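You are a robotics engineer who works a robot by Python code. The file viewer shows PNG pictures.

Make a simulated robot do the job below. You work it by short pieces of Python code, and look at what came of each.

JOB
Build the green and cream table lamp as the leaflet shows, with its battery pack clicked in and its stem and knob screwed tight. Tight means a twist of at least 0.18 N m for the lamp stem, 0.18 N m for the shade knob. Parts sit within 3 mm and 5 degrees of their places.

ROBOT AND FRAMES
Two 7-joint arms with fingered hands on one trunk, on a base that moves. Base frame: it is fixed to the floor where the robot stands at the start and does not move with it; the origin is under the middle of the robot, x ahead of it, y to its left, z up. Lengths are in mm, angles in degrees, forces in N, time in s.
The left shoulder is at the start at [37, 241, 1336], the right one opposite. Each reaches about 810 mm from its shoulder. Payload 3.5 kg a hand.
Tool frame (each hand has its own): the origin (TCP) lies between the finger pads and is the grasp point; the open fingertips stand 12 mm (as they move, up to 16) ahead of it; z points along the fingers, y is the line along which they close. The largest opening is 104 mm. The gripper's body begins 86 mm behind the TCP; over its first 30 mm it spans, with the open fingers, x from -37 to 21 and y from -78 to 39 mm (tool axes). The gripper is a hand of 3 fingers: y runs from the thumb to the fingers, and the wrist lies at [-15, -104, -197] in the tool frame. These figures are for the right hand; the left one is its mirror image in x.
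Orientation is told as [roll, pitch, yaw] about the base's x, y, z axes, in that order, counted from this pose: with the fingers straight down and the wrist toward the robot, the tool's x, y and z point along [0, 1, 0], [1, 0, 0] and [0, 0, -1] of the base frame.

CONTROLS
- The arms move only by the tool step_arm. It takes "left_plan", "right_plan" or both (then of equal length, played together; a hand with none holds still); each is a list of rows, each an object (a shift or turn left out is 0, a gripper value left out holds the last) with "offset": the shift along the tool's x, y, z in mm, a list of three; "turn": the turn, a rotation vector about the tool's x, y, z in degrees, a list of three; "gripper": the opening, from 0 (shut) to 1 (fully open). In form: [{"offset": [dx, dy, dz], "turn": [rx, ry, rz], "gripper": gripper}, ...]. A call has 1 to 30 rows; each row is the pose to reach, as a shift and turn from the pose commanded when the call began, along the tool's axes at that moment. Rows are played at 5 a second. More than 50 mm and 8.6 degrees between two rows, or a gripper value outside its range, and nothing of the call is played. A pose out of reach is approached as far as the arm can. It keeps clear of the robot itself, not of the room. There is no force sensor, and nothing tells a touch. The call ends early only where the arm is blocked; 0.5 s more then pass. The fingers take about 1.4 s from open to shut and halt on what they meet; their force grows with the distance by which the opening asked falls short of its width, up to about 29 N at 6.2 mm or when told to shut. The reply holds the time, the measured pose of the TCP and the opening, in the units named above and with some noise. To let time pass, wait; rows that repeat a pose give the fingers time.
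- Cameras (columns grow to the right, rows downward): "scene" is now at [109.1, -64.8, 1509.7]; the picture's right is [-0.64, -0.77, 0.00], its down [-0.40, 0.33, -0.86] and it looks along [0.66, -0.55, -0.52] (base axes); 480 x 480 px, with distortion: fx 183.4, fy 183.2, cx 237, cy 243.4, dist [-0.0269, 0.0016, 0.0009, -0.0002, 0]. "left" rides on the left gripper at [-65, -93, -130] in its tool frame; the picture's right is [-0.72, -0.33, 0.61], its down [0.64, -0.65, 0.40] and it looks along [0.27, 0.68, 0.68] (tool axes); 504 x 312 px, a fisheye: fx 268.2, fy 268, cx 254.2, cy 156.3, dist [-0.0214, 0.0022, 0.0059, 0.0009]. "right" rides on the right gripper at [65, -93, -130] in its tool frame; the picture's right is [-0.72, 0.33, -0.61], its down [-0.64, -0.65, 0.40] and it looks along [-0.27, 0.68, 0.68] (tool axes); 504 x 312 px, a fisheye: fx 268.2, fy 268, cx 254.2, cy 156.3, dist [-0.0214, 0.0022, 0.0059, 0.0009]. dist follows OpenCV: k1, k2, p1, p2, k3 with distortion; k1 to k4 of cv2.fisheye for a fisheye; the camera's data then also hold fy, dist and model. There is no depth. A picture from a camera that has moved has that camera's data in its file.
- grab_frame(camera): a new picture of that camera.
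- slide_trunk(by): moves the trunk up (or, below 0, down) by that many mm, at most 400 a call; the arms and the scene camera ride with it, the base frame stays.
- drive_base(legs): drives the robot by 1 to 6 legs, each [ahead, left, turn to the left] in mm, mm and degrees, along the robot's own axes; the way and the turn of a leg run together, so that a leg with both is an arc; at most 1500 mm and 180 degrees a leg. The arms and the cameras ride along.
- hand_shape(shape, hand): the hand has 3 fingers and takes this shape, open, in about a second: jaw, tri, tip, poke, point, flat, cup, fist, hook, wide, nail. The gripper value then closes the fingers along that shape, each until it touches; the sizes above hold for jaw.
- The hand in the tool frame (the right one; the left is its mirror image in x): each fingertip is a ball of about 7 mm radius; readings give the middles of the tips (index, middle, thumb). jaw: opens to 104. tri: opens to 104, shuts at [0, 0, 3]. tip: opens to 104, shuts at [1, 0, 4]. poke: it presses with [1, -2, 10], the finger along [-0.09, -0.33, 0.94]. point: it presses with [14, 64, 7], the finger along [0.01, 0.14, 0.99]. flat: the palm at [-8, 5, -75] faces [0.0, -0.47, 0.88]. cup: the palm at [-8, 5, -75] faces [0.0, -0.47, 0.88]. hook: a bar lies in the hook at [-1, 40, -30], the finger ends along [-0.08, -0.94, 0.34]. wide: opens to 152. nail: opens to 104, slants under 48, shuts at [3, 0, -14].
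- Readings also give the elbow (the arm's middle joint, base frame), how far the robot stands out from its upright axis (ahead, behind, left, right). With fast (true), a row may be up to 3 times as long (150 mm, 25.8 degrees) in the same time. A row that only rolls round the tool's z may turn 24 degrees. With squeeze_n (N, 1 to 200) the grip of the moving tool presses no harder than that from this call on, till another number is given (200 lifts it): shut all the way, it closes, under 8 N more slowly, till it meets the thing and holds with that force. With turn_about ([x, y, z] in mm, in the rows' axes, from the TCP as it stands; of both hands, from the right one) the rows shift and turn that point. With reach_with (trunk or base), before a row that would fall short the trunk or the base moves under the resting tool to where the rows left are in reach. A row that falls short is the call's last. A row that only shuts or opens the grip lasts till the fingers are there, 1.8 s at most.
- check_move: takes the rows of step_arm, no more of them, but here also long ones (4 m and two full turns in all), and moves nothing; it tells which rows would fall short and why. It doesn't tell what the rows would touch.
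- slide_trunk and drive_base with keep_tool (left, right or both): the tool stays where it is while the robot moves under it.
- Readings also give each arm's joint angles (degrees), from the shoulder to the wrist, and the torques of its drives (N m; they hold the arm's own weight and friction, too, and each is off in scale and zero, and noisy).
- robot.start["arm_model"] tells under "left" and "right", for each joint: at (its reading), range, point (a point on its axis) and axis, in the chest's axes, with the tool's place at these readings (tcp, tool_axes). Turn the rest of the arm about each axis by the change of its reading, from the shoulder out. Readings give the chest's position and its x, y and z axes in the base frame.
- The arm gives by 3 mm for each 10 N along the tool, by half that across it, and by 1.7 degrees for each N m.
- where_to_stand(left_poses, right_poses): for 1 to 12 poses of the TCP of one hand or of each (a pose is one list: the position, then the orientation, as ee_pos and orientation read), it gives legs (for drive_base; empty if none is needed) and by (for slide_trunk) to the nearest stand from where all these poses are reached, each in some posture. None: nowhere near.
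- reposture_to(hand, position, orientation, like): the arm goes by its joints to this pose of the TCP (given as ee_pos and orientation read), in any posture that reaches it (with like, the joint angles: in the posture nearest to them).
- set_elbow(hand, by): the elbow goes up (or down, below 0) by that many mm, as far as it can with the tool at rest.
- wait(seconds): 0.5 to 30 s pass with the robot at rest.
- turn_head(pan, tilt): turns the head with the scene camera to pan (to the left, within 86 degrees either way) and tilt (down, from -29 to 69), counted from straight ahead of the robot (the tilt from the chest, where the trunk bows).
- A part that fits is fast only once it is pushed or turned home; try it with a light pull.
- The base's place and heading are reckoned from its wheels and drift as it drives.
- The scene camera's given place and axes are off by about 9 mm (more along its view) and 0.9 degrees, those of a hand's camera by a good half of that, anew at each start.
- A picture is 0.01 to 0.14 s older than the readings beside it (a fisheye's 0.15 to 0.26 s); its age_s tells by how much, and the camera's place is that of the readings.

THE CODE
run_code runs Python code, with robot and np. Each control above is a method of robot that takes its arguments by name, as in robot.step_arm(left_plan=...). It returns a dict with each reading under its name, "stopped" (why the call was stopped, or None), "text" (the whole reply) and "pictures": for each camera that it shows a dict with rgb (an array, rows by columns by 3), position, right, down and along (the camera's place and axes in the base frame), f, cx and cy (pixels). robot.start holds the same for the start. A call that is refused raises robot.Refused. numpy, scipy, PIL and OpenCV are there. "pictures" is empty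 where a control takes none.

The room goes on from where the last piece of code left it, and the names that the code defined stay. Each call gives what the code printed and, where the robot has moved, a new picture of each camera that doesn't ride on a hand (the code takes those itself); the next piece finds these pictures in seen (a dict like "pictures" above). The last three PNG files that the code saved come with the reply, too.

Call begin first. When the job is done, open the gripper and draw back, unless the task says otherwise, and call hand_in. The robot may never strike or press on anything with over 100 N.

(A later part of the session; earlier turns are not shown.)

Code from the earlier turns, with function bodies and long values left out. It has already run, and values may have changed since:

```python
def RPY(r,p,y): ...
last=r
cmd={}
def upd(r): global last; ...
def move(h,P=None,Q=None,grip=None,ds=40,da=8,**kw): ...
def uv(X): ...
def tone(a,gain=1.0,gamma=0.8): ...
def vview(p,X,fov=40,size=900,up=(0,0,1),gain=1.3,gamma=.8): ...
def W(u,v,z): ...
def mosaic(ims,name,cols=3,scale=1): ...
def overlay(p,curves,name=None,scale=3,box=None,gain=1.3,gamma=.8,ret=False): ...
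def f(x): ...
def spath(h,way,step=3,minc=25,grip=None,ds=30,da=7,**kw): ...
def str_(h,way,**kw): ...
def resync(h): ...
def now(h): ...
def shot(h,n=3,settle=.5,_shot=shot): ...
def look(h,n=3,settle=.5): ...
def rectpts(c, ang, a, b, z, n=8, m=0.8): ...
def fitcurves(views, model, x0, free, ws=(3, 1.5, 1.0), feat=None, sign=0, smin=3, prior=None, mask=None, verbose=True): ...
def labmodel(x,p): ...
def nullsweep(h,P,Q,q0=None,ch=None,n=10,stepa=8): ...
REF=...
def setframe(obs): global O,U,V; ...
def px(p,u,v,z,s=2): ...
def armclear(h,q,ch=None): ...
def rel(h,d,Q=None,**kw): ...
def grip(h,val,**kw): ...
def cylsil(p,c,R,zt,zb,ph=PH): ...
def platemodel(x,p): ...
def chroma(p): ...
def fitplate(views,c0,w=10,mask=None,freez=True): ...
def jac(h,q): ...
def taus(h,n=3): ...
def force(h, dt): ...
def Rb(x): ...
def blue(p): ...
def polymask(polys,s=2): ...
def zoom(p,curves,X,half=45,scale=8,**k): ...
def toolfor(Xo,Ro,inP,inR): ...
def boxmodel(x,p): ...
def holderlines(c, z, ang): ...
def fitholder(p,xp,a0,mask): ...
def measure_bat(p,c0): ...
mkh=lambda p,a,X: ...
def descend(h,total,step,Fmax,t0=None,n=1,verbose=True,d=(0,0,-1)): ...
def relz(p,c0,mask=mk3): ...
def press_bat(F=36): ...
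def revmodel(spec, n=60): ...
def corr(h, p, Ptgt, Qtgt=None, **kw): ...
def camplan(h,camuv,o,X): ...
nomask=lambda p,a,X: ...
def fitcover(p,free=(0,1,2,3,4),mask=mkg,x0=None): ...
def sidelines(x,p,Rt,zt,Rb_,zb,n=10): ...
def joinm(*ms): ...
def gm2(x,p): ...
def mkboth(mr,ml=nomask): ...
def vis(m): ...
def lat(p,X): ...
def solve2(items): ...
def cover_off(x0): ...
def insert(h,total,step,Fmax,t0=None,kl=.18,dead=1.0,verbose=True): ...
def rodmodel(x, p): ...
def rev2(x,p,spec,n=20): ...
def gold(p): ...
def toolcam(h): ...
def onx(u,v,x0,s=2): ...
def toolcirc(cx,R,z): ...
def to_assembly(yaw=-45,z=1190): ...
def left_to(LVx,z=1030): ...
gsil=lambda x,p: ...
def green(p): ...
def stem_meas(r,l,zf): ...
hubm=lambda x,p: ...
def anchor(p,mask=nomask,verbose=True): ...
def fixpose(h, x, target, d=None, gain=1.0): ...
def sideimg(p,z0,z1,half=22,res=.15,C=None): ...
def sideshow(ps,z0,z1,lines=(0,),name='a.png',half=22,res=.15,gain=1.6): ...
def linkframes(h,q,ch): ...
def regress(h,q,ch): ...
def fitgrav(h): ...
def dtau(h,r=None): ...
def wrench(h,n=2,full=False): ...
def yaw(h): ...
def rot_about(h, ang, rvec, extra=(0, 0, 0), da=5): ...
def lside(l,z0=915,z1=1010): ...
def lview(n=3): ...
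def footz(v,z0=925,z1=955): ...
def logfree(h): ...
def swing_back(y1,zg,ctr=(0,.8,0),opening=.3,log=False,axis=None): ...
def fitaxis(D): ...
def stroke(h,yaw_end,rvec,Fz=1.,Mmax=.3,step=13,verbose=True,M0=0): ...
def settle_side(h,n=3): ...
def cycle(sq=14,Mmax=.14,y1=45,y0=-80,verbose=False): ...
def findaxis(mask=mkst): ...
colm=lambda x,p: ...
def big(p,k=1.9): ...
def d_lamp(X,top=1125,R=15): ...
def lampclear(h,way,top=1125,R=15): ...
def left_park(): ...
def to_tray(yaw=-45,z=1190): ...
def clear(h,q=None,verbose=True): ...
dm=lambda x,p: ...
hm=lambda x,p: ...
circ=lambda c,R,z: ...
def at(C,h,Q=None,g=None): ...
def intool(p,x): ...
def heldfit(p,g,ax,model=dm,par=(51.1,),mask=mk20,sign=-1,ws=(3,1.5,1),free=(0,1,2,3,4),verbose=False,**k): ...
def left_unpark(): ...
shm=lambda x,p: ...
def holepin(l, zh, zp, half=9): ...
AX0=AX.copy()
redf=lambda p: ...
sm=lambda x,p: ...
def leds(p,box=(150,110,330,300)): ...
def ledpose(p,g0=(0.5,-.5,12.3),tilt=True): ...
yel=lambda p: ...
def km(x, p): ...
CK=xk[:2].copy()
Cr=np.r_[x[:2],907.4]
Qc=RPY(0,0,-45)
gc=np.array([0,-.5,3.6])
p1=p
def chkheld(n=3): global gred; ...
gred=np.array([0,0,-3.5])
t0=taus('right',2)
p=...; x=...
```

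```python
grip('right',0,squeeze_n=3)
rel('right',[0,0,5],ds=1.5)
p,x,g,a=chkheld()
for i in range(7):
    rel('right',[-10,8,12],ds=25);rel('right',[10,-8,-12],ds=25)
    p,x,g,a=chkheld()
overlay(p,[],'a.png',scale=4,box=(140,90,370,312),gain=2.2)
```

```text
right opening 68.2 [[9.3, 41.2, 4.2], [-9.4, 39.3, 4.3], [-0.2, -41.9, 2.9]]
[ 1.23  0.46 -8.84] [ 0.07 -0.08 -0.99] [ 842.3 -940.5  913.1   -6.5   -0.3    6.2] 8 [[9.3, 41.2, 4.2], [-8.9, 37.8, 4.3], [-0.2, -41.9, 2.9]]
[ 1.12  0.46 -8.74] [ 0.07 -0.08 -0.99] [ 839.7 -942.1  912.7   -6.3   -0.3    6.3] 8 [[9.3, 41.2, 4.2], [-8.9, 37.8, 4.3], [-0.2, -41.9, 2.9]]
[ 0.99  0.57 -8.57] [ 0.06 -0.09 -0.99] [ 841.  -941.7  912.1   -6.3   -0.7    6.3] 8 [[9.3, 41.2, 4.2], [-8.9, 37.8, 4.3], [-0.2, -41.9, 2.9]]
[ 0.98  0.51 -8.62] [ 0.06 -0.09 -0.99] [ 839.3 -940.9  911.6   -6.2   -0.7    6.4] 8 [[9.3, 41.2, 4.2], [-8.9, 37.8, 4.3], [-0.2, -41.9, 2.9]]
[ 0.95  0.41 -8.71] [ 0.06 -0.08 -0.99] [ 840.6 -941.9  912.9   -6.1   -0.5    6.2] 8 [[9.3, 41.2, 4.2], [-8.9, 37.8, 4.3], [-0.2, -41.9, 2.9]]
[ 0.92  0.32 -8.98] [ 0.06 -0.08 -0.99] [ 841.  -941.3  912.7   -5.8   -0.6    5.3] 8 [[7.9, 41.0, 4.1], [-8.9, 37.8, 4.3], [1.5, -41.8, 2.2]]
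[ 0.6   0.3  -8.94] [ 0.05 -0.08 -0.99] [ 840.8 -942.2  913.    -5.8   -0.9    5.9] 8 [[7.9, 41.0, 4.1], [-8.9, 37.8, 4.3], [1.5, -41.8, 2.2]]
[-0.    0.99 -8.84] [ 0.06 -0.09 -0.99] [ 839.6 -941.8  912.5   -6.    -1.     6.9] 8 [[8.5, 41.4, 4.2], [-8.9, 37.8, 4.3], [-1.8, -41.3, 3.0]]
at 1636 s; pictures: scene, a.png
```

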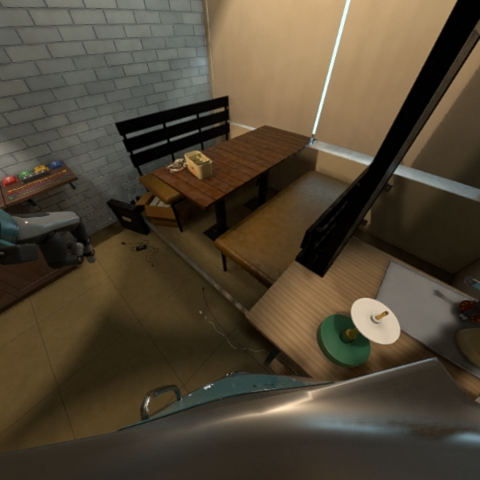

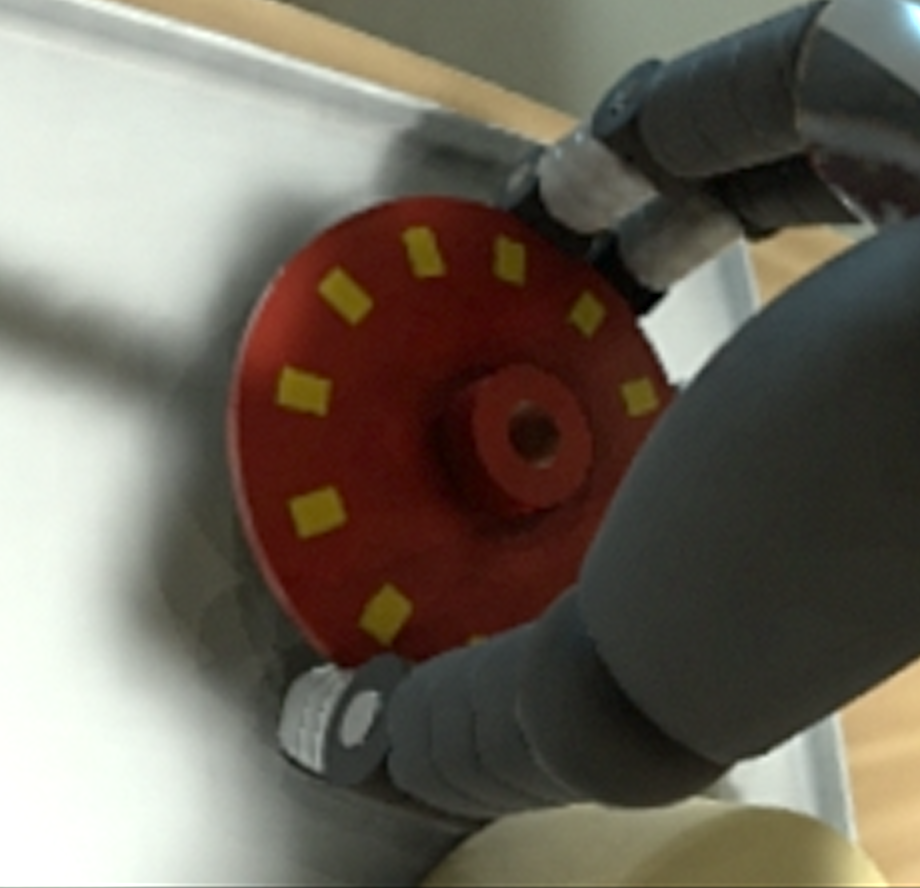

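```python
def tryheld():
    try: return chkheld()
    except Exception as e:
        print('no LED fit',e,last['right_opening']);return None
rel('right',[0,0,60],ds=12);tryheld()
assert last['right_opening']>60
spath('right',[(W(470,-520,1100),Qc)],ds=18,da=5);tryheld()
assert last['right_opening']>60
to_assembly(-45,1190)
AX=AX0.copy();tryheld()
spath('right',[(np.r_[AX,1165],RPY(0,0,15))],ds=18,da=5,minc=10);tryheld()
p=look('right',4)
mosaic([big(p,2)],'a.png',1)
```

```text
[ 0.07  1.12 -8.76] [ 0.05 -0.09 -0.99] [ 840.1 -942.1  972.9   -5.8   -1.2    6.7] 8 [[8.5, 41.4, 4.2], [-8.9, 37.8, 4.3], [0.2, -41.2, 2.9]]
right clear leaf arm/hand 168 204  partition arm/hand 287 260 lamp arm 214 tcp [ 469.51 -519.83 1099.45] elbow [ 147.35 -581.74 1427.88] shoulder [ -28.63 -342.31 1368.75]
[ 0.45  0.64 -8.74] [ 0.03 -0.09 -0.99] [ 813.1 -885.9 1108.8   -5.1   -2.7    6.9] 8 [[8.5, 41.4, 4.2], [-8.9, 37.8, 4.3], [-0.3, -41.9, 3.4]]
right clear leaf arm/hand 210 154  partition arm/hand 268 241 lamp arm 213 tcp [ 400.84 -501.36 1189.94] elbow [  80.9  -605.18 1471.99] shoulder [ -28.46 -342.16 1368.75]
base at [-236.9  -221.59] 7.4
right clear leaf arm/hand 128 149  partition arm/hand 277 250 lamp arm 259 tcp [ 396.9  -511.09 1191.38] elbow [  91.72 -640.55 1319.44] shoulder [-124.64 -435.07 1371.93]
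right clear leaf arm/hand 113 117  partition arm/hand 211 169 lamp arm 201 tcp [ 299.05 -419.41 1187.82] elbow [ 101.53 -626.3  1306.24] shoulder [-124.68 -434.57 1368.3 ]
base at [-237.49 -221.73] -29.3
right clear leaf arm/hand 152 108  partition arm/hand 221 180 lamp arm 201 tcp [ 297.27 -431.6  1190.05] elbow [   3.01 -568.81 1309.16] shoulder [-273.3  -460.98 1370.93]
left clear leaf arm/hand 488 373  partition arm/hand 163 42 lamp arm 287 tcp [ 183.46  -88.03 1221.91] elbow [  56.11  230.15 1337.89] shoulder [-139.2     0.95 1370.93]
right pos [ 665.2 -759.3 1188.8] rpy [ -0.1  -0.1 -46.1] open 67.8 q [ 77.9  10.  -66.1  80.4  34.7 -99.3  72.1] elbow [344.0, -824.9, 1311.1] t 1656.6
[ 0.08  1.06 -8.04] [-0.04 -0.1  -0.99] [ 666.2 -759.5 1197.6   -3.    -5.6    5.5] 8 [[7.9, 40.6, 4.5], [-8.9, 37.8, 4.3], [-0.3, -41.3, 2.7]]
right clear leaf arm/hand 167 180  partition arm/hand 277 139 lamp arm 175 tcp [ 143.16 -285.15 1165.46] elbow [ -23.79 -597.7  1267.19] shoulder [-273.26 -460.82 1371.26]
[-0.11  0.91 -9.05] [-0.05 -0.09 -0.99] [ 548.4 -580.8 1174.2    3.9   -4.1    7.2] 8 [[9.2, 40.5, 4.2], [-8.9, 37.8, 4.3], [-1.2, -41.8, 3.1]]
at 1663 s; pictures: scene, a.png
```

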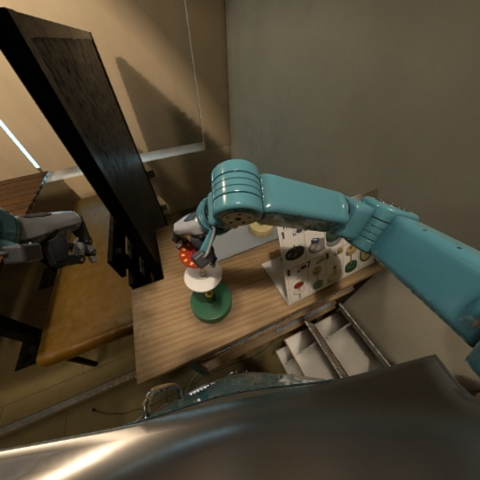

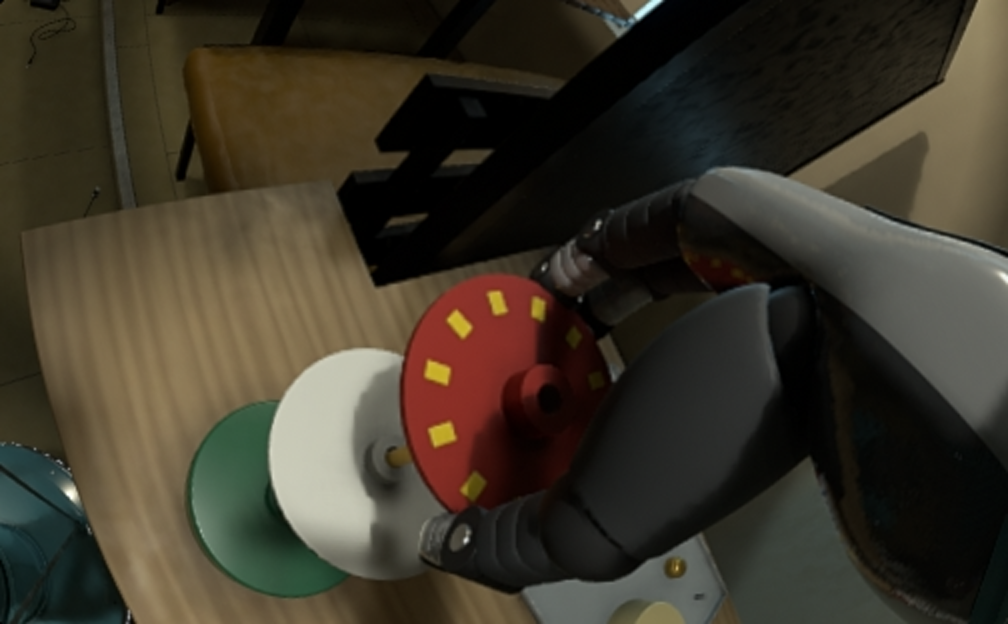

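```python
def whiteaxis(p,box=None,verbose=True,free=(0,1)):
    mk=lambda p,a,X:(a[:,0]<198)&(mk_hand(p,a,X))
    xd,_=fitcurves([p],sm,np.r_[AX,1078.9,0,0,51.1],list(free),ws=(6,4,2,1.2,1),sign=-1,mask=mk,smin=3,verbose=verbose);return xd
mk_hand=polymask([[(410,510),(480,490),(560,460),(640,360),(1008,300),(1008,624),(640,624),(520,600),(410,570)]])
xd=whiteaxis(p)
AX=xd[:2].copy()
left_unpark()
p,x,g,a=chkheld(4)
fixpose('right',x,np.r_[AX,1150])
p,x,g,a=chkheld(4);xd=whiteaxis(p)
l=look('left',4)
sideshow([l],1060,1180,lines=(0,3.8,40),name='b.png',half=60,res=.15)
overlay(p,[sm(xd,p)[0]],'a.png',scale=4,box=(110,90,340,312),gain=1.2)
```

```text
fit [549.12, -580.62, 1078.9, 0.0, 0.0, 51.1] sd [0.07, 0.07] n 38 med 0.13 inl 0.95
left clear leaf arm/hand 445 258  partition arm/hand 175 88 lamp arm 174 tcp [ 203.64 -185.7  1091.1 ] elbow [ -50.33  234.33 1200.86] shoulder [-141.17   -0.18 1369.73]
[ 0.23  0.7  -8.53] [-0.07 -0.1  -0.99] [ 547.3 -581.3 1173.4    5.    -4.6    6.9] 8 [[8.7, 39.7, 3.6], [-8.9, 37.8, 4.3], [-0.4, -42.6, 3.5]]
[ 0.27  0.61 -8.69] [-0.06 -0.1  -0.99] [ 549.3 -580.4 1150.9   -0.3   -0.3    6.7] 8 [[8.7, 39.7, 3.6], [-8.9, 37.8, 4.3], [-0.4, -42.6, 3.5]]
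fit [547.93, -581.03, 1078.9, 0.0, 0.0, 51.1] sd [0.08, 0.07] n 34 med 0.13 inl 1.0
image right = [-0.98 -0.21]
at 1678 s; pictures: scene, b.png, a.png
```

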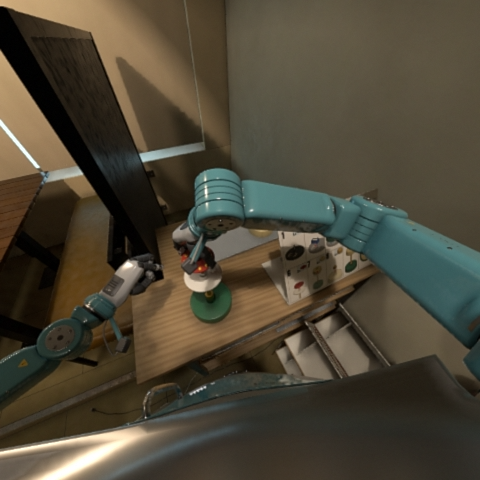

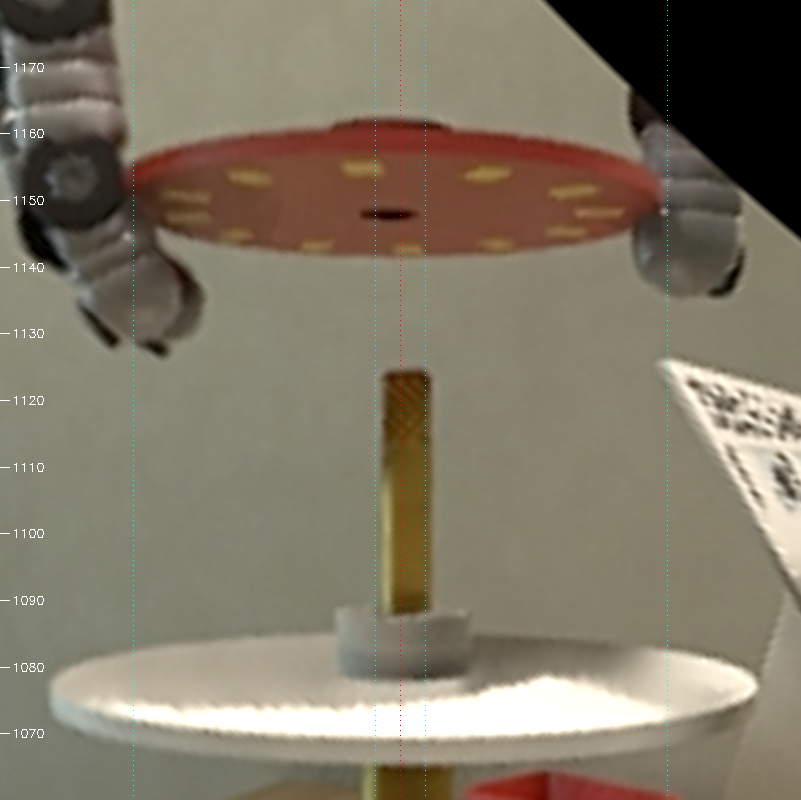

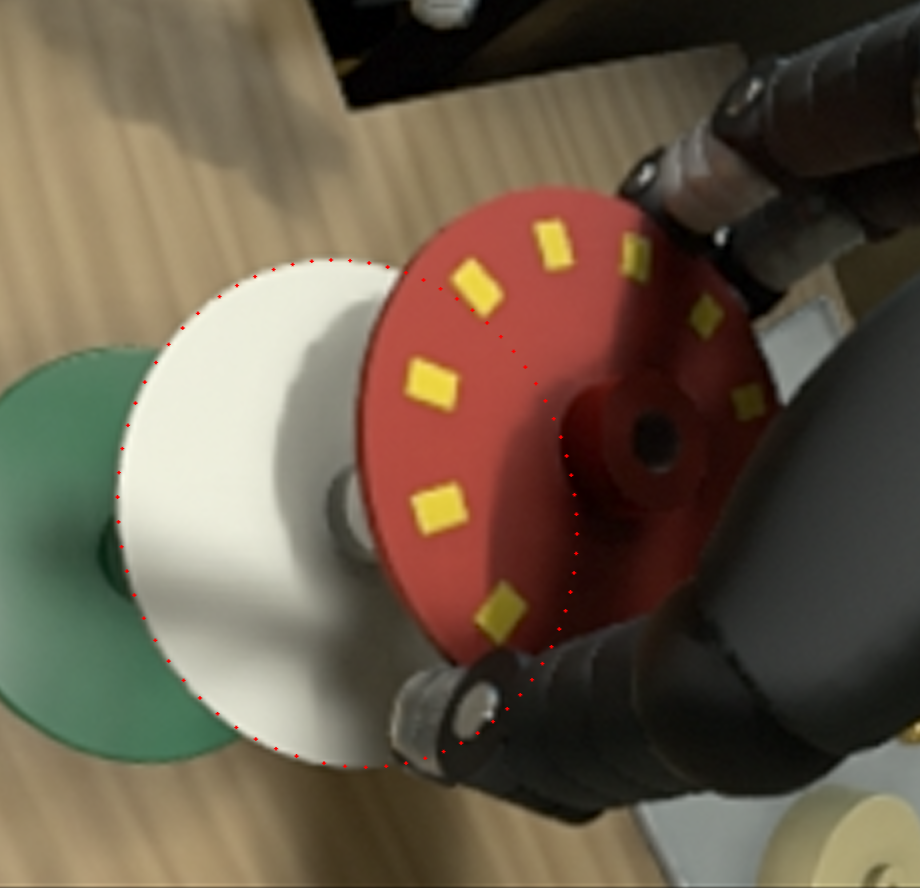

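```python
nL=-lat(l,AX);nR=-lat(p,AX)
d=solve2([(nL,2.8),(nR,(xd[:2]-x[:2])@nR)]);print(d)
rel('right',np.r_[d,-19.5],ds=6)
for it in range(3):
    p,x,g,a=chkheld(4);xd=whiteaxis(p,verbose=False);l=look('left',4)
    h,hz,pn=holepin(l,x[2]-3,1117);nR=-lat(p,AX);print('hole',round(h,2),round(hz,1),'pin',round(pn,2))
    d=solve2([(nL,pn-h),(nR,(xd[:2]-x[:2])@nR)])
    if np.hypot(*d)<.45: break
    rel('right',np.r_[d,0])
sideshow([l],1100,1145,lines=(0,3.3),name='a.png',half=25,res=.06)
```

```text
lateral offsets [2.8  1.16] dirs [[-0.98, -0.21], [-0.47, -0.88]]
[-2.91  0.22]
[ 0.23  0.67 -8.63] [-0.06 -0.1  -0.99] [ 546.1 -579.5 1131.3   -0.1   -0.3    6.7] 8 [[8.7, 39.7, 3.6], [-8.9, 37.8, 4.3], [-0.4, -42.6, 3.5]]
hole 0.38 1128.2 pin 0.8
lateral offsets [0.42 0.54] dirs [[-0.98, -0.21], [-0.46, -0.89]]
[ 0.26  0.62 -8.71] [-0.06 -0.1  -0.99] [ 546.3 -581.1 1131.4   -0.2   -0.3    6.7] 8 [[8.7, 39.7, 3.6], [-8.9, 37.8, 4.3], [-0.4, -42.6, 3.5]]
hole 0.77 1127.9 pin 0.86
lateral offsets [ 0.1  -0.57] dirs [[-0.98, -0.21], [-0.45, -0.89]]
[ 0.2   0.74 -8.55] [-0.06 -0.1  -0.99] [ 545.3 -580.2 1131.1   -0.1   -0.3    6.8] 8 [[8.7, 39.7, 3.6], [-8.9, 37.8, 4.3], [-0.4, -42.6, 3.5]]
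hole 1.37 1128.0 pin 0.81
lateral offsets [-0.56 -0.7 ] dirs [[-0.98, -0.21], [-0.45, -0.89]]
image right = [-0.98 -0.21]
at 1684 s; pictures: scene, a.png
```

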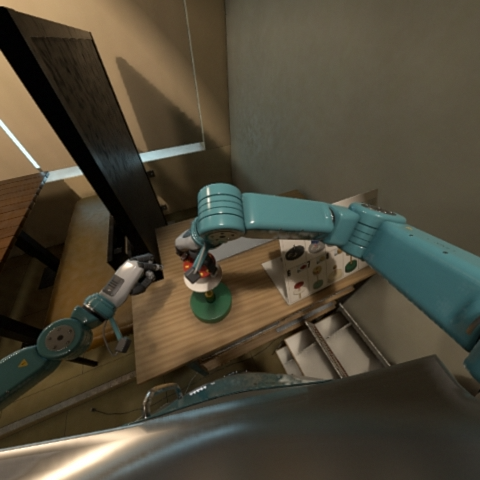

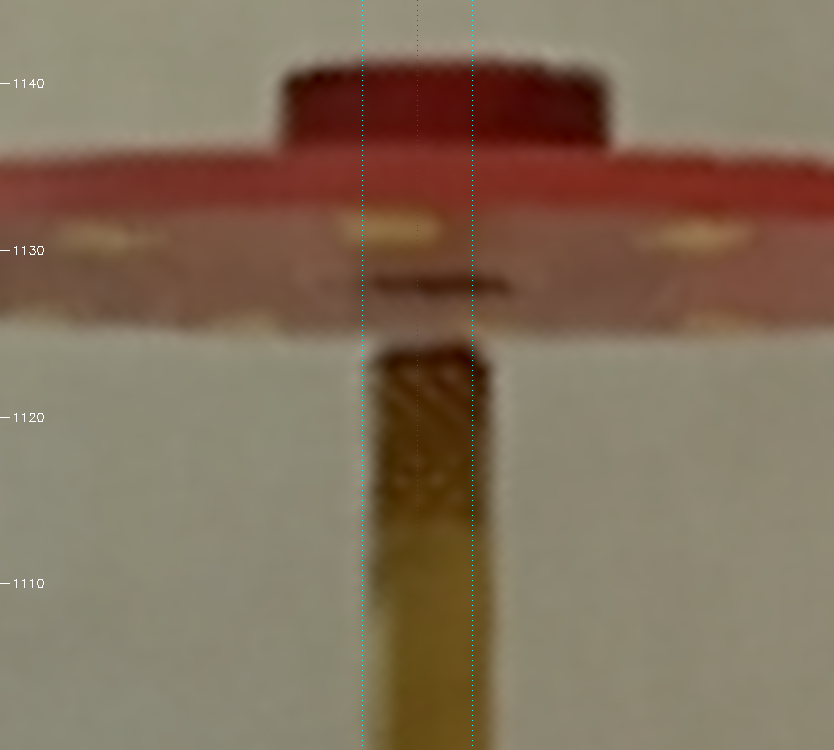

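```python
t0=taus('right',2);g00=g.copy()
rel('right',[0,0,-2])
for i in range(9):
    rel('right',[0,0,-1.3]);p,x,g,a=chkheld(2);F=force('right',taus('right',1)-t0);print('     ',F)
    if g[2]<g00[2]-1.2 or F[2]>2: print('stop');break
l=look('left',3)
sideshow([l],1075,1145,lines=(0,3.3),name='a.png',half=58,res=.12)
overlay(p,[],'b.png',scale=4,box=(110,90,340,312),gain=1.5)
```

```text
[ 0.22  0.7  -8.56] [-0.07 -0.1  -0.99] [ 545.7 -579.6 1127.6   -0.    -0.3    6.7] 8 [[8.7, 39.7, 3.6], [-8.9, 37.8, 4.3], [-0.4, -42.6, 3.5]]
      [-0.02 -0.08 -0.22]
[ 0.58  0.45 -9.36] [ 0.02 -0.1  -0.99] [ 546.  -578.9 1127.2   -4.9   -1.8    6.8] 8 [[8.7, 39.7, 3.6], [-8.9, 37.8, 4.3], [-0.4, -42.6, 3.5]]
      [0.08 0.03 0.07]
[  0.89   0.23 -10.12] [ 0.12 -0.11 -0.99] [ 545.3 -578.8 1127.1  -10.3   -3.7    7.1] 7 [[8.7, 39.7, 3.6], [-8.9, 37.8, 4.3], [-0.4, -42.6, 3.5]]
      [ 0.03 -0.13  0.4 ]
stop
image right = [-0.98 -0.21]
at 1691 s; pictures: scene, a.png, b.png
```

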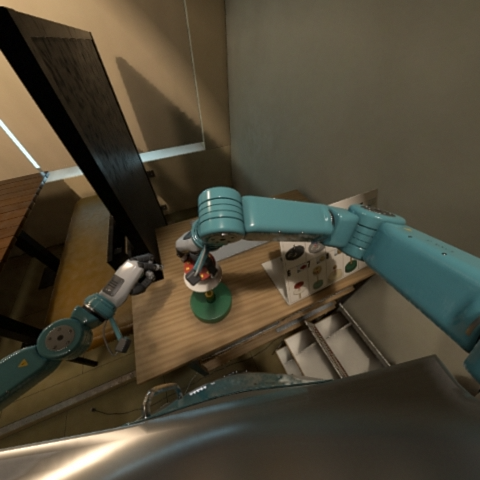

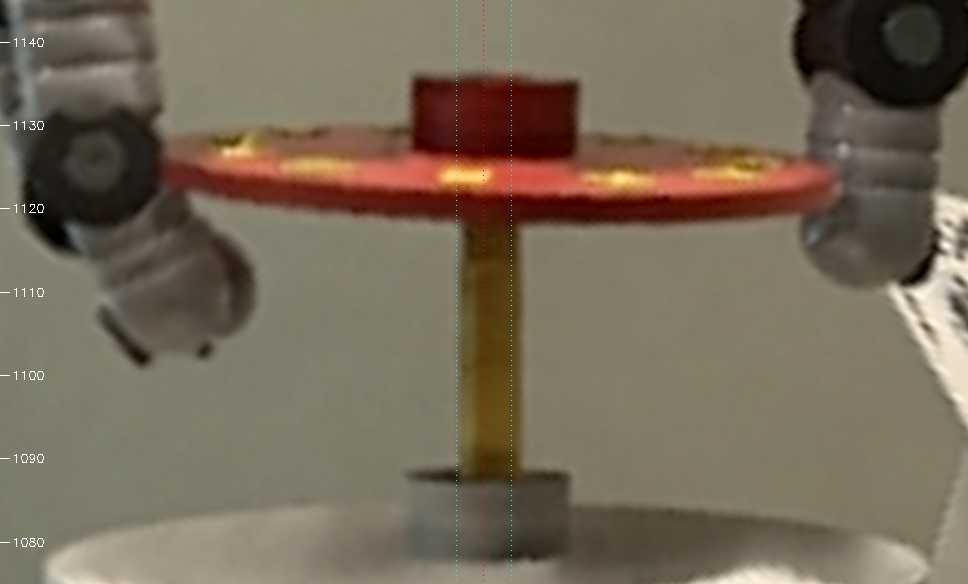

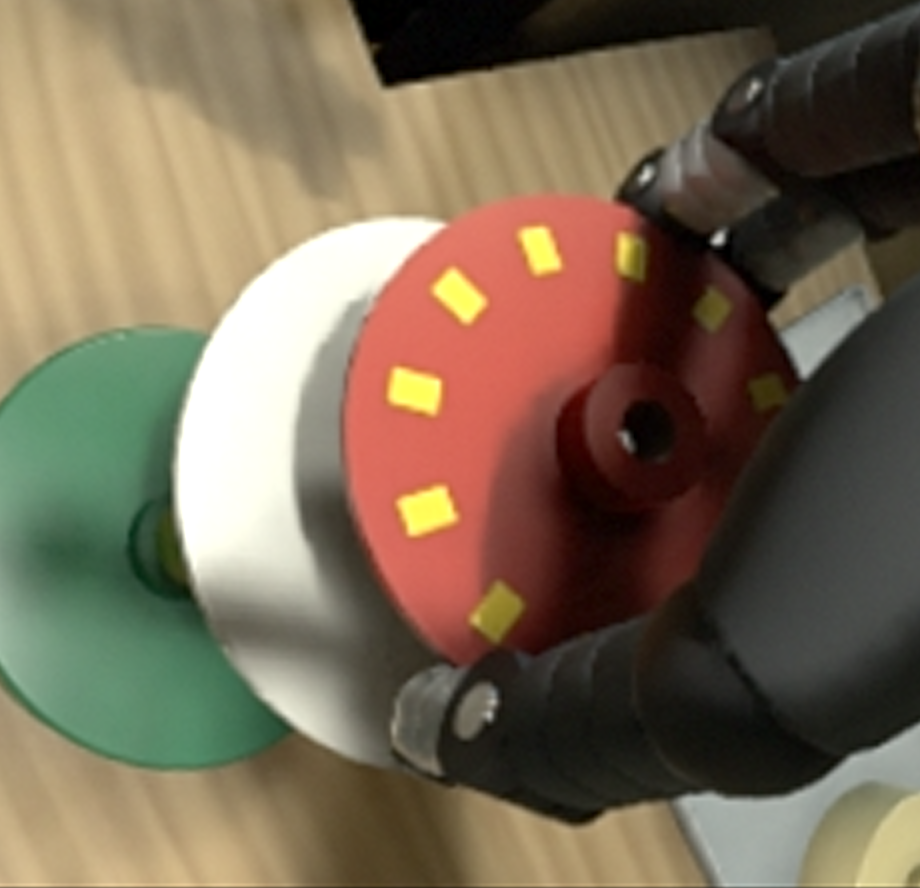

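```python
rel('right',[0,0,4],ds=1.5)
p,x,g,a=chkheld(4)
fixpose('right',x,np.r_[x[:2],1130.5])
def align_red(bias,n=3):
    global p,x,g,a,l
    for it in range(n):
        p,x,g,a=chkheld(4);xd=whiteaxis(p,verbose=False);l=look('left',4)
        h,hz,pn=holepin(l,x[2]-3,1117);nR=-lat(p,AX);print('hole',round(h,2),round(hz,1),'pin',round(pn,2),'white',xd[:2])
        d=solve2([(nL,pn-h),(nR,(xd[:2]-x[:2])@nR+bias)])
        if np.hypot(*d)<.45: break
        rel('right',np.r_[d*.8,0])
align_red(1.2)
sideshow([l],1075,1145,lines=(0,3.3),name='a.png',half=58,res=.12)
```

```text
[ 0.26  0.59 -8.83] [-0.05 -0.1  -0.99] [ 545.7 -579.  1130.2   -0.8   -0.6    6.7] 8 [[8.7, 39.7, 3.6], [-8.9, 37.8, 4.3], [-0.4, -42.6, 3.5]]
[ 0.3   0.52 -8.84] [-0.06 -0.1  -0.99] [ 545.1 -579.5 1129.3    0.1    0.4    6.6] 8 [[8.7, 39.7, 3.6], [-8.9, 37.8, 4.3], [-0.4, -42.6, 3.5]]
hole 1.05 1125.7 pin 0.82 white [ 547.27 -581.46]
lateral offsets [-0.23  1.91] dirs [[-0.98, -0.21], [-0.45, -0.89]]
[ 0.33  0.46 -8.95] [-0.06 -0.1  -0.99] [ 546.  -581.1 1129.7   -0.1    0.4    6.6] 8 [[8.7, 39.7, 3.6], [-8.9, 37.8, 4.3], [-0.4, -42.6, 3.5]]
hole 0.97 1126.0 pin 0.84 white [ 547.85 -581.29]
lateral offsets [-0.13  0.54] dirs [[-0.98, -0.21], [-0.45, -0.9]]
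[ 0.31  0.54 -8.85] [-0.06 -0.1  -0.99] [ 546.4 -582.1 1129.6    0.1    0.3    6.7] 8 [[8.7, 39.7, 3.6], [-8.9, 37.8, 4.3], [-0.4, -42.6, 3.5]]
hole 0.84 1125.8 pin 0.86 white [ 547.99 -580.98]
lateral offsets [ 0.02 -0.54] dirs [[-0.98, -0.21], [-0.44, -0.9]]
image right = [-0.98 -0.21]
at 1697 s; pictures: scene, a.png
```

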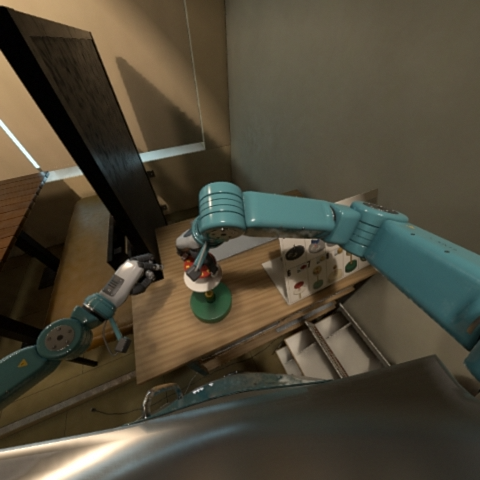

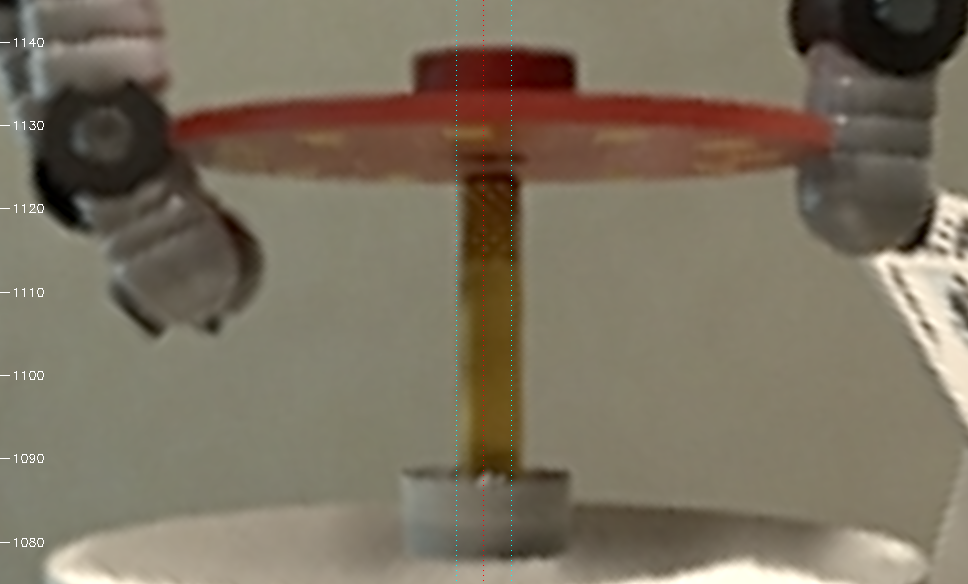

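```python
t0=taus('right',2);g00=g.copy()
for i in range(10):
    rel('right',[0,0,-1.2]);p,x,g,a=chkheld(2);F=force('right',taus('right',1)-t0);print('     ',F)
    if g[2]<g00[2]-1.0 or F[2]>2: print('stop');break
l=look('left',3)
sideshow([l],1075,1145,lines=(0,3.3),name='a.png',half=58,res=.12)
overlay(p,[],'b.png',scale=4,box=(110,90,340,312),gain=1.5)
```

```text
[ 0.28  0.6  -8.82] [-0.06 -0.1  -0.99] [ 546.  -581.3 1128.     0.1    0.3    6.7] 8 [[8.7, 39.7, 3.6], [-8.9, 37.8, 4.3], [-0.4, -42.6, 3.5]]
      [ 0.03  0.06 -0.04]
[ 0.3   0.56 -8.85] [-0.06 -0.1  -0.99] [ 545.6 -581.  1127.     0.2    0.4    6.8] 8 [[8.7, 39.7, 3.6], [-8.9, 37.8, 4.3], [-0.4, -42.6, 3.5]]
      [ 0.06  0.07 -0.1 ]
[ 0.26  0.5  -9.24] [-0.01 -0.1  -0.99] [ 545.4 -581.1 1126.4   -2.3   -0.5    6.9] 8 [[8.7, 39.7, 3.6], [-8.9, 37.8, 4.3], [-0.4, -42.6, 3.5]]
      [ 0.11 -0.2   0.34]
[ 0.24  0.55 -9.15] [-0.03 -0.1  -0.99] [ 545.7 -581.1 1125.3   -1.2   -0.3    6.9] 8 [[8.7, 39.7, 3.6], [-8.9, 37.8, 4.3], [-0.4, -42.6, 3.5]]
      [0.15 0.   0.11]
[ 0.26  0.45 -9.06] [-0.05 -0.1  -0.99] [ 545.4 -580.9 1123.4   -0.2    0.4    6.8] 8 [[8.7, 39.7, 3.6], [-8.9, 37.8, 4.3], [-0.4, -42.6, 3.5]]
      [ 0.19 -0.06 -0.07]
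[ 0.24  0.53 -8.99] [-0.06 -0.1  -0.99] [ 546.  -580.9 1122.4    0.1    0.3    6.9] 8 [[8.7, 39.7, 3.6], [-8.9, 37.8, 4.3], [-0.4, -42.6, 3.5]]
      [ 0.03 -0.17 -0.02]
[ 0.24  0.51 -9.01] [-0.06 -0.1  -0.99] [ 545.4 -581.3 1122.     0.2    0.3    6.8] 8 [[8.7, 39.7, 3.6], [-8.9, 37.8, 4.3], [-0.4, -42.6, 3.5]]
      [ 0.05 -0.01 -0.1 ]
[ 0.19  0.46 -9.  ] [-0.07 -0.1  -0.99] [ 545.8 -581.1 1120.2    0.9    0.7    6.7] 8 [[8.7, 39.7, 3.6], [-8.9, 37.8, 4.3], [-0.4, -42.6, 3.5]]
      [ 0.03 -0.12  0.14]
[ 0.22  0.46 -9.06] [-0.07 -0.1  -0.99] [ 546.  -580.7 1118.7    0.7    0.6    6.7] 8 [[8.7, 39.7, 3.6], [-8.9, 37.8, 4.3], [-0.4, -42.6, 3.5]]
      [ 0.03 -0.07  0.15]
[ 0.14  0.55 -8.89] [-0.08 -0.1  -0.99] [ 546.1 -580.7 1118.5    1.2    0.6    6.7] 8 [[8.7, 39.7, 3.6], [-8.9, 37.8, 4.3], [-0.4, -42.6, 3.5]]
      [ 0.2  -0.08 -0.16]
image right = [-0.98 -0.21]
at 1714 s; pictures: scene, a.png, b.png
```

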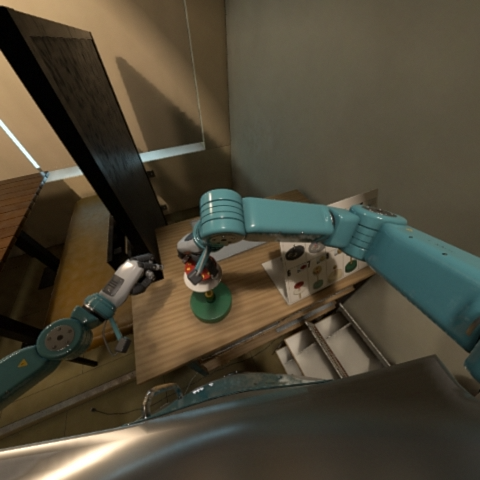

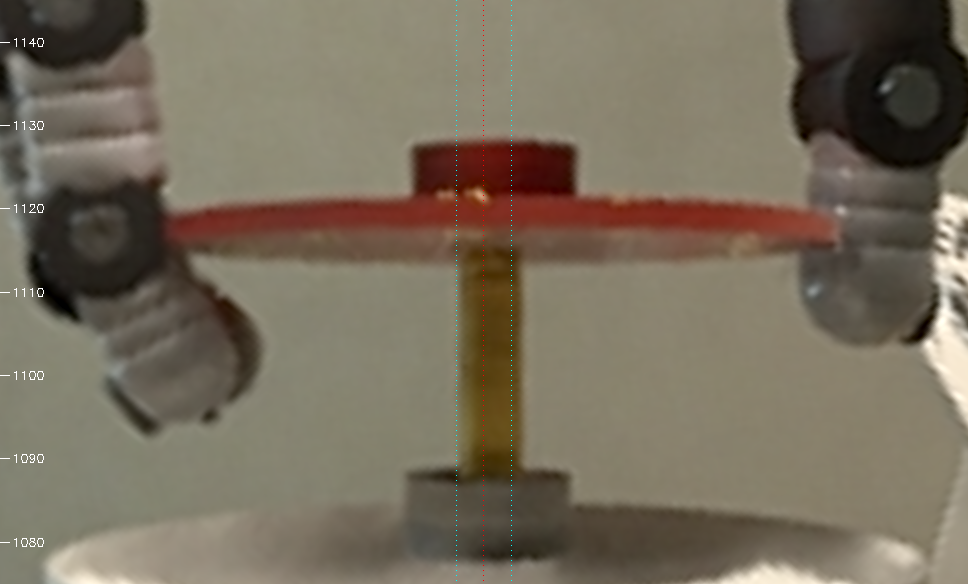

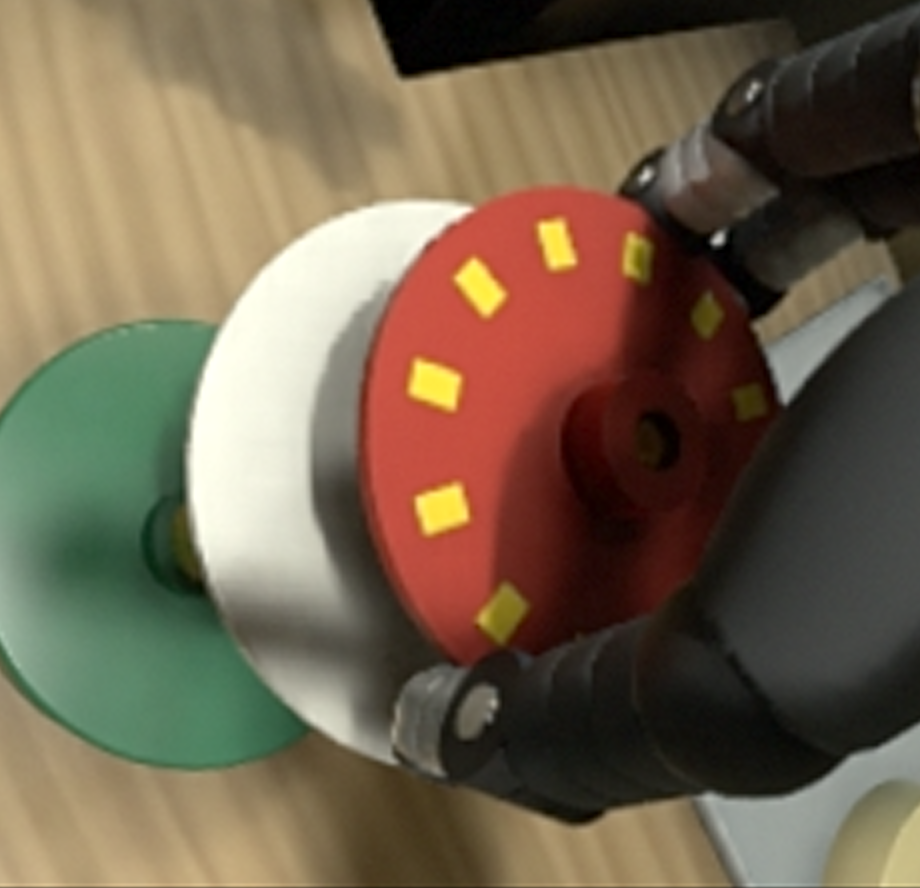

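```python
for i in range(6):
    rel('right',[0,-.1,-2.1]);p,x,g,a=chkheld(1);F=force('right',taus('right',1)-t0);print('     ',F)
    if g[2]<g00[2]-1.5 or F[2]>1.5: print('stop');break
l1=look('left',2)
P,Q=cmd['right']
upd(robot.step_arm(right_plan=[{'offset':[0,0,0],'gripper':v} for v in (.70,.72,.74,.76,.78,.80,.83,.86,.9,.95)]))
upd(robot.wait(seconds=1));print(last['right_opening'],last['right_fingertips'])
l2=look('left',3)
sideshow([l1,l2],1065,1135,lines=(0,3.3),name='a.png',half=70,res=.15)
```

```text
[ 0.17  0.58 -8.93] [-0.07 -0.1  -0.99] [ 546.  -580.5 1115.4    0.9    0.5    6.8] 8 [[8.7, 39.7, 3.6], [-8.9, 37.8, 4.3], [-0.4, -42.6, 3.5]]
      [ 0.1  -0.08  0.1 ]
[ 0.12  0.64 -8.83] [-0.08 -0.1  -0.99] [ 546.1 -580.7 1113.7    1.4    0.5    6.8] 8 [[8.7, 39.7, 3.6], [-8.9, 37.8, 4.3], [-0.4, -42.6, 3.5]]
      [ 0.1  -0.13 -0.02]
[ 0.15  0.62 -8.92] [-0.08 -0.1  -0.99] [ 546.1 -580.9 1111.2    1.6    0.7    6.8] 8 [[8.7, 39.7, 3.6], [-8.9, 37.8, 4.3], [-0.4, -42.6, 3.5]]
      [0.11 0.03 0.01]
[ 0.17  0.6  -8.9 ] [-0.09 -0.1  -0.99] [ 546.2 -581.2 1109.5    1.7    0.7    6.8] 8 [[8.7, 39.7, 3.6], [-8.9, 37.8, 4.3], [-0.4, -42.6, 3.5]]
      [ 0.23 -0.08 -0.08]
[ 0.16  0.59 -8.88] [-0.09 -0.1  -0.99] [ 545.8 -580.4 1107.2    1.7    0.7    6.9] 8 [[8.7, 39.7, 3.6], [-8.9, 37.8, 4.3], [-0.4, -42.6, 3.5]]
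      [ 0.22 -0.13 -0.13]
[ 0.13  0.58 -8.8 ] [-0.09 -0.1  -0.99] [ 546.6 -581.4 1105.1    1.8    0.8    6.8] 8 [[8.7, 39.7, 3.6], [-8.9, 37.8, 4.3], [-0.4, -42.6, 3.5]]
      [ 0.3  -0.09 -0.33]
95.3 [[8.9, 56.4, 3.2], [-9.5, 55.5, 4.5], [0.0, -56.7, 2.0]]
image right = [-0.98 -0.21]
image right = [-0.98 -0.21]
at 1728 s; pictures: scene, a.png
```

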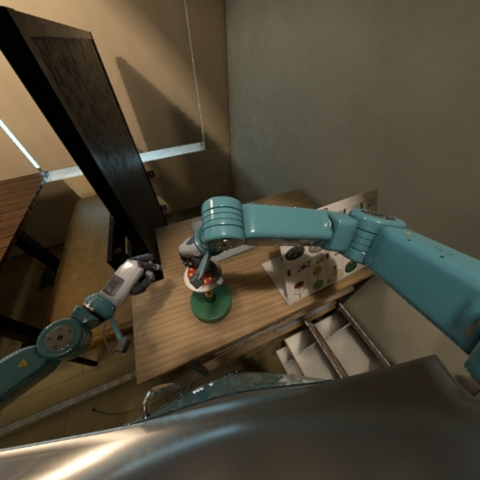

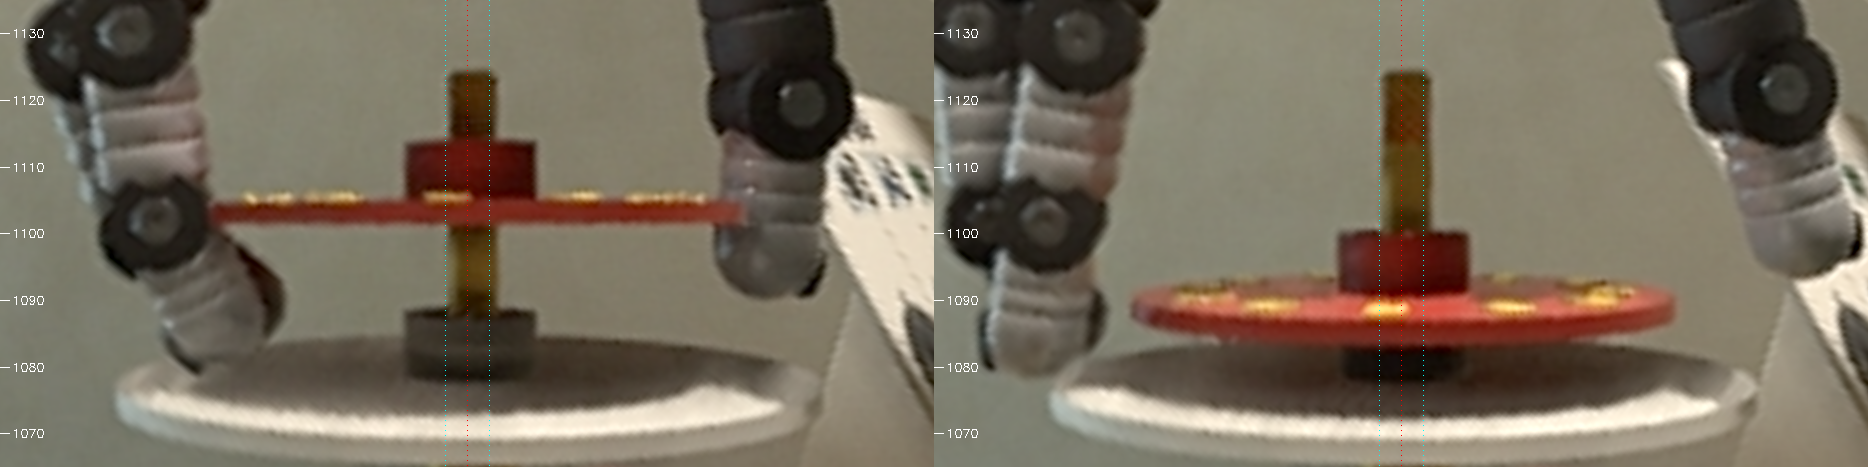

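```python
rel('right',[0,0,70],ds=12)
l=look('left',4);lr_=l
sideshow([l],1060,1135,lines=(0,3.3),name='b.png',half=60,res=.12)
grip('right',.45)
AX=np.array([547.2,-581.5]);AX0=AX.copy()
move('right',cmd['right'][0]+[0,0,20],RPY(0,0,15))
left_park()
setframe({'robot':np.r_[last['robot x, y, heading'][:2],0],'lamp':np.r_[AX,0]})
to_tray()
r=look('right',3);mosaic([big(r,2)],'a.png',1)
```

```text
image right = [-0.98 -0.21]
right opening 45.4 [[9.1, 29.8, 3.9], [-9.4, 30.3, 4.6], [-0.8, -30.9, 3.2]]
left clear leaf arm/hand 489 373  partition arm/hand 165 44 lamp arm 293 tcp [ 182.08  -87.2  1219.93] elbow [  52.94  229.71 1330.69] shoulder [-141.04    0.57 1371.13]
frame [ 480.15 -280.77] -15.32 res [[-0.9, 0.1], [0.9, -0.1]] robot [-237.04 -222.28]
right clear leaf arm/hand 148 105  partition arm/hand 229 188 lamp arm 206 tcp [ 308.76 -439.12 1189.81] elbow [   9.18 -576.34 1306.08] shoulder [-264.3  -462.69 1370.08]
base at [-239.04 -219.51] 6.1
right clear leaf arm/hand 116 117  partition arm/hand 217 175 lamp arm 209 tcp [ 313.3  -424.63 1189.49] elbow [ 100.02 -632.   1308.29] shoulder [-119.55 -432.73 1370.44]
left clear leaf arm/hand 673 614  partition arm/hand 369 261 lamp arm 443 tcp [  12.95  142.62 1219.12] elbow [-282.76  314.61 1330.  ] shoulder [-296.11   14.68 1370.44]
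right clear leaf arm/hand 130 132  partition arm/hand 273 242 lamp arm 252 tcp [ 380.02 -500.27 1188.85] elbow [  85.42 -650.1  1319.66] shoulder [-119.44 -432.73 1370.43]
base at [-237.8  -219.48] 38.7
right clear leaf arm/hand 207 137  partition arm/hand 267 235 lamp arm 215 tcp [ 383.5  -492.77 1189.43] elbow [  69.76 -595.04 1500.41] shoulder [ -23.98 -336.68 1372.94]
left clear leaf arm/hand 706 738  partition arm/hand 579 535 lamp arm 538 tcp [-222.82  219.86 1220.71] elbow [-565.06  204.23 1332.3 ] shoulder [-414.01  -55.19 1372.94]
at 1762 s; pictures: scene, b.png, a.png
```

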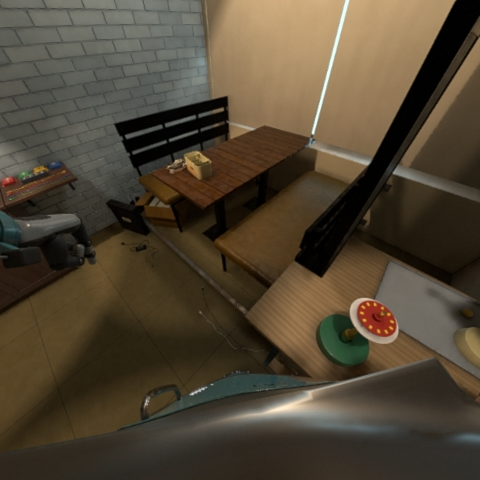

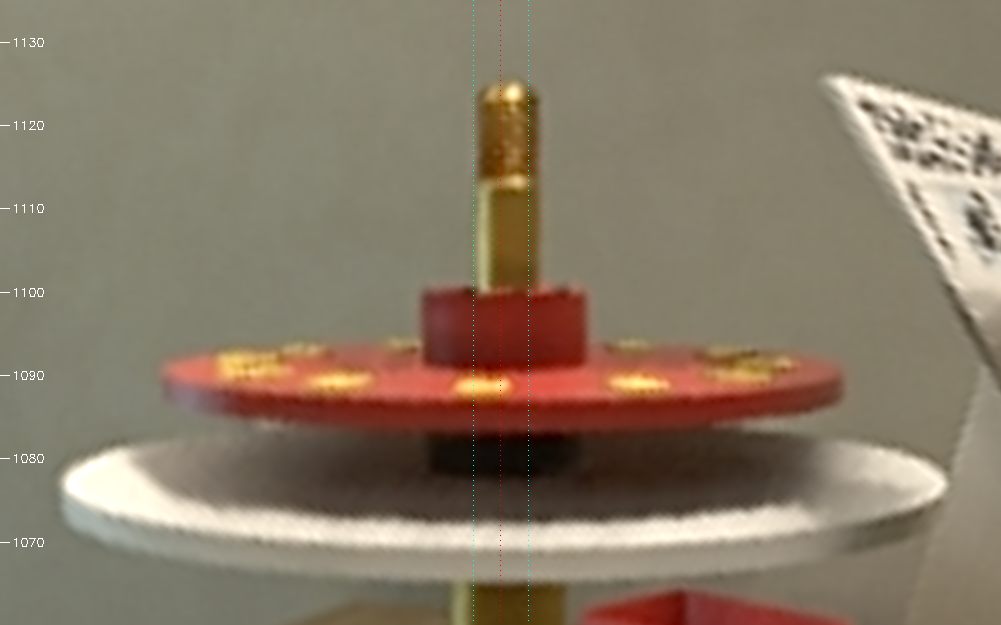

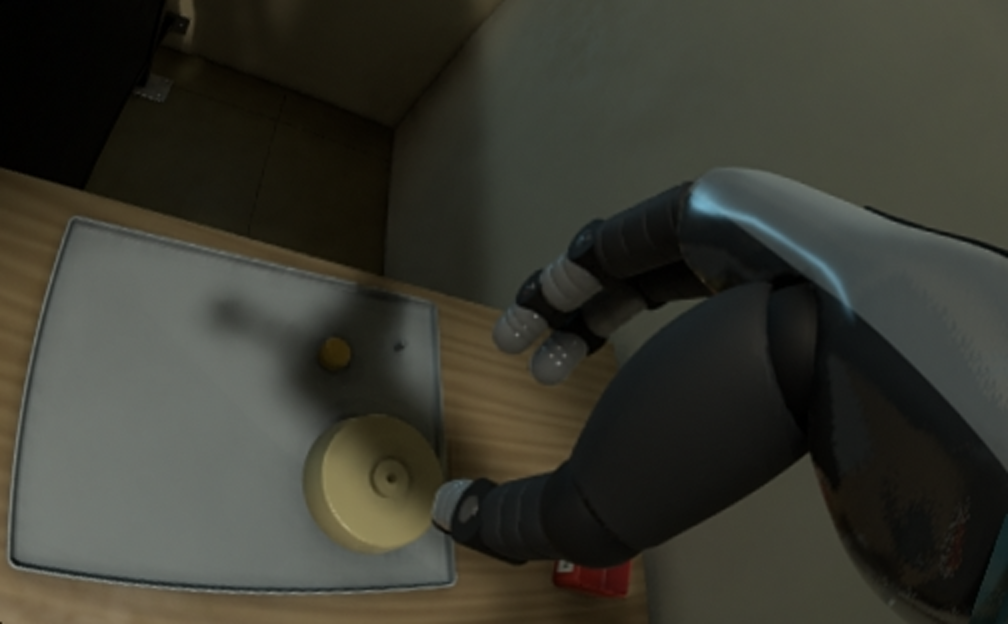

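```python
REF['knob']=(509.3,-568.3,904)
setframe({'cream':px(r,391.5,478,927.2),'robot':np.r_[last['robot x, y, heading'][:2],0]})
print(uv(px(r,337,351,904)))
AX=W(143.2,-272.2,0)[:2]
str_('right',[((400,-600,1080),(0,0,-45))],ds=20,da=5,minc=15)
sa=look('right',4)
str_('right',[((430,-585,1010),(0,0,-45))],ds=18,da=5,minc=15)
sb=look('right',4)
mosaic([tone(big(sa),1.6,.8),tone(big(sb),1.6,.8)],'a.png',2)
Cs=W(*REF['cream'])
mosaic([vview(lr_,np.r_[698,-962,905],fov=20,size=900,gain=1.8)['rgb']],'b.png',1)
```

```text
frame [ 474.64 -268.08] -13.17 res [[1.5, -0.9], [-1.5, 0.9]] robot [-237.63 -221.47]
[ 507.36 -566.03  904.  ]
right clear leaf arm/hand 122 130  partition arm/hand 346 340 lamp arm 218 tcp [ 397.48 -599.44 1081.61] elbow [  89.49 -613.95 1453.56] shoulder [ -28.24 -346.7  1372.92]
right clear leaf arm/hand 97 145  partition arm/hand 346 325 lamp arm 218 tcp [ 428.36 -585.1  1011.2 ] elbow [ 141.71 -595.04 1407.46] shoulder [ -28.28 -346.63 1372.94]
at 1767 s; pictures: scene, a.png, b.png
```

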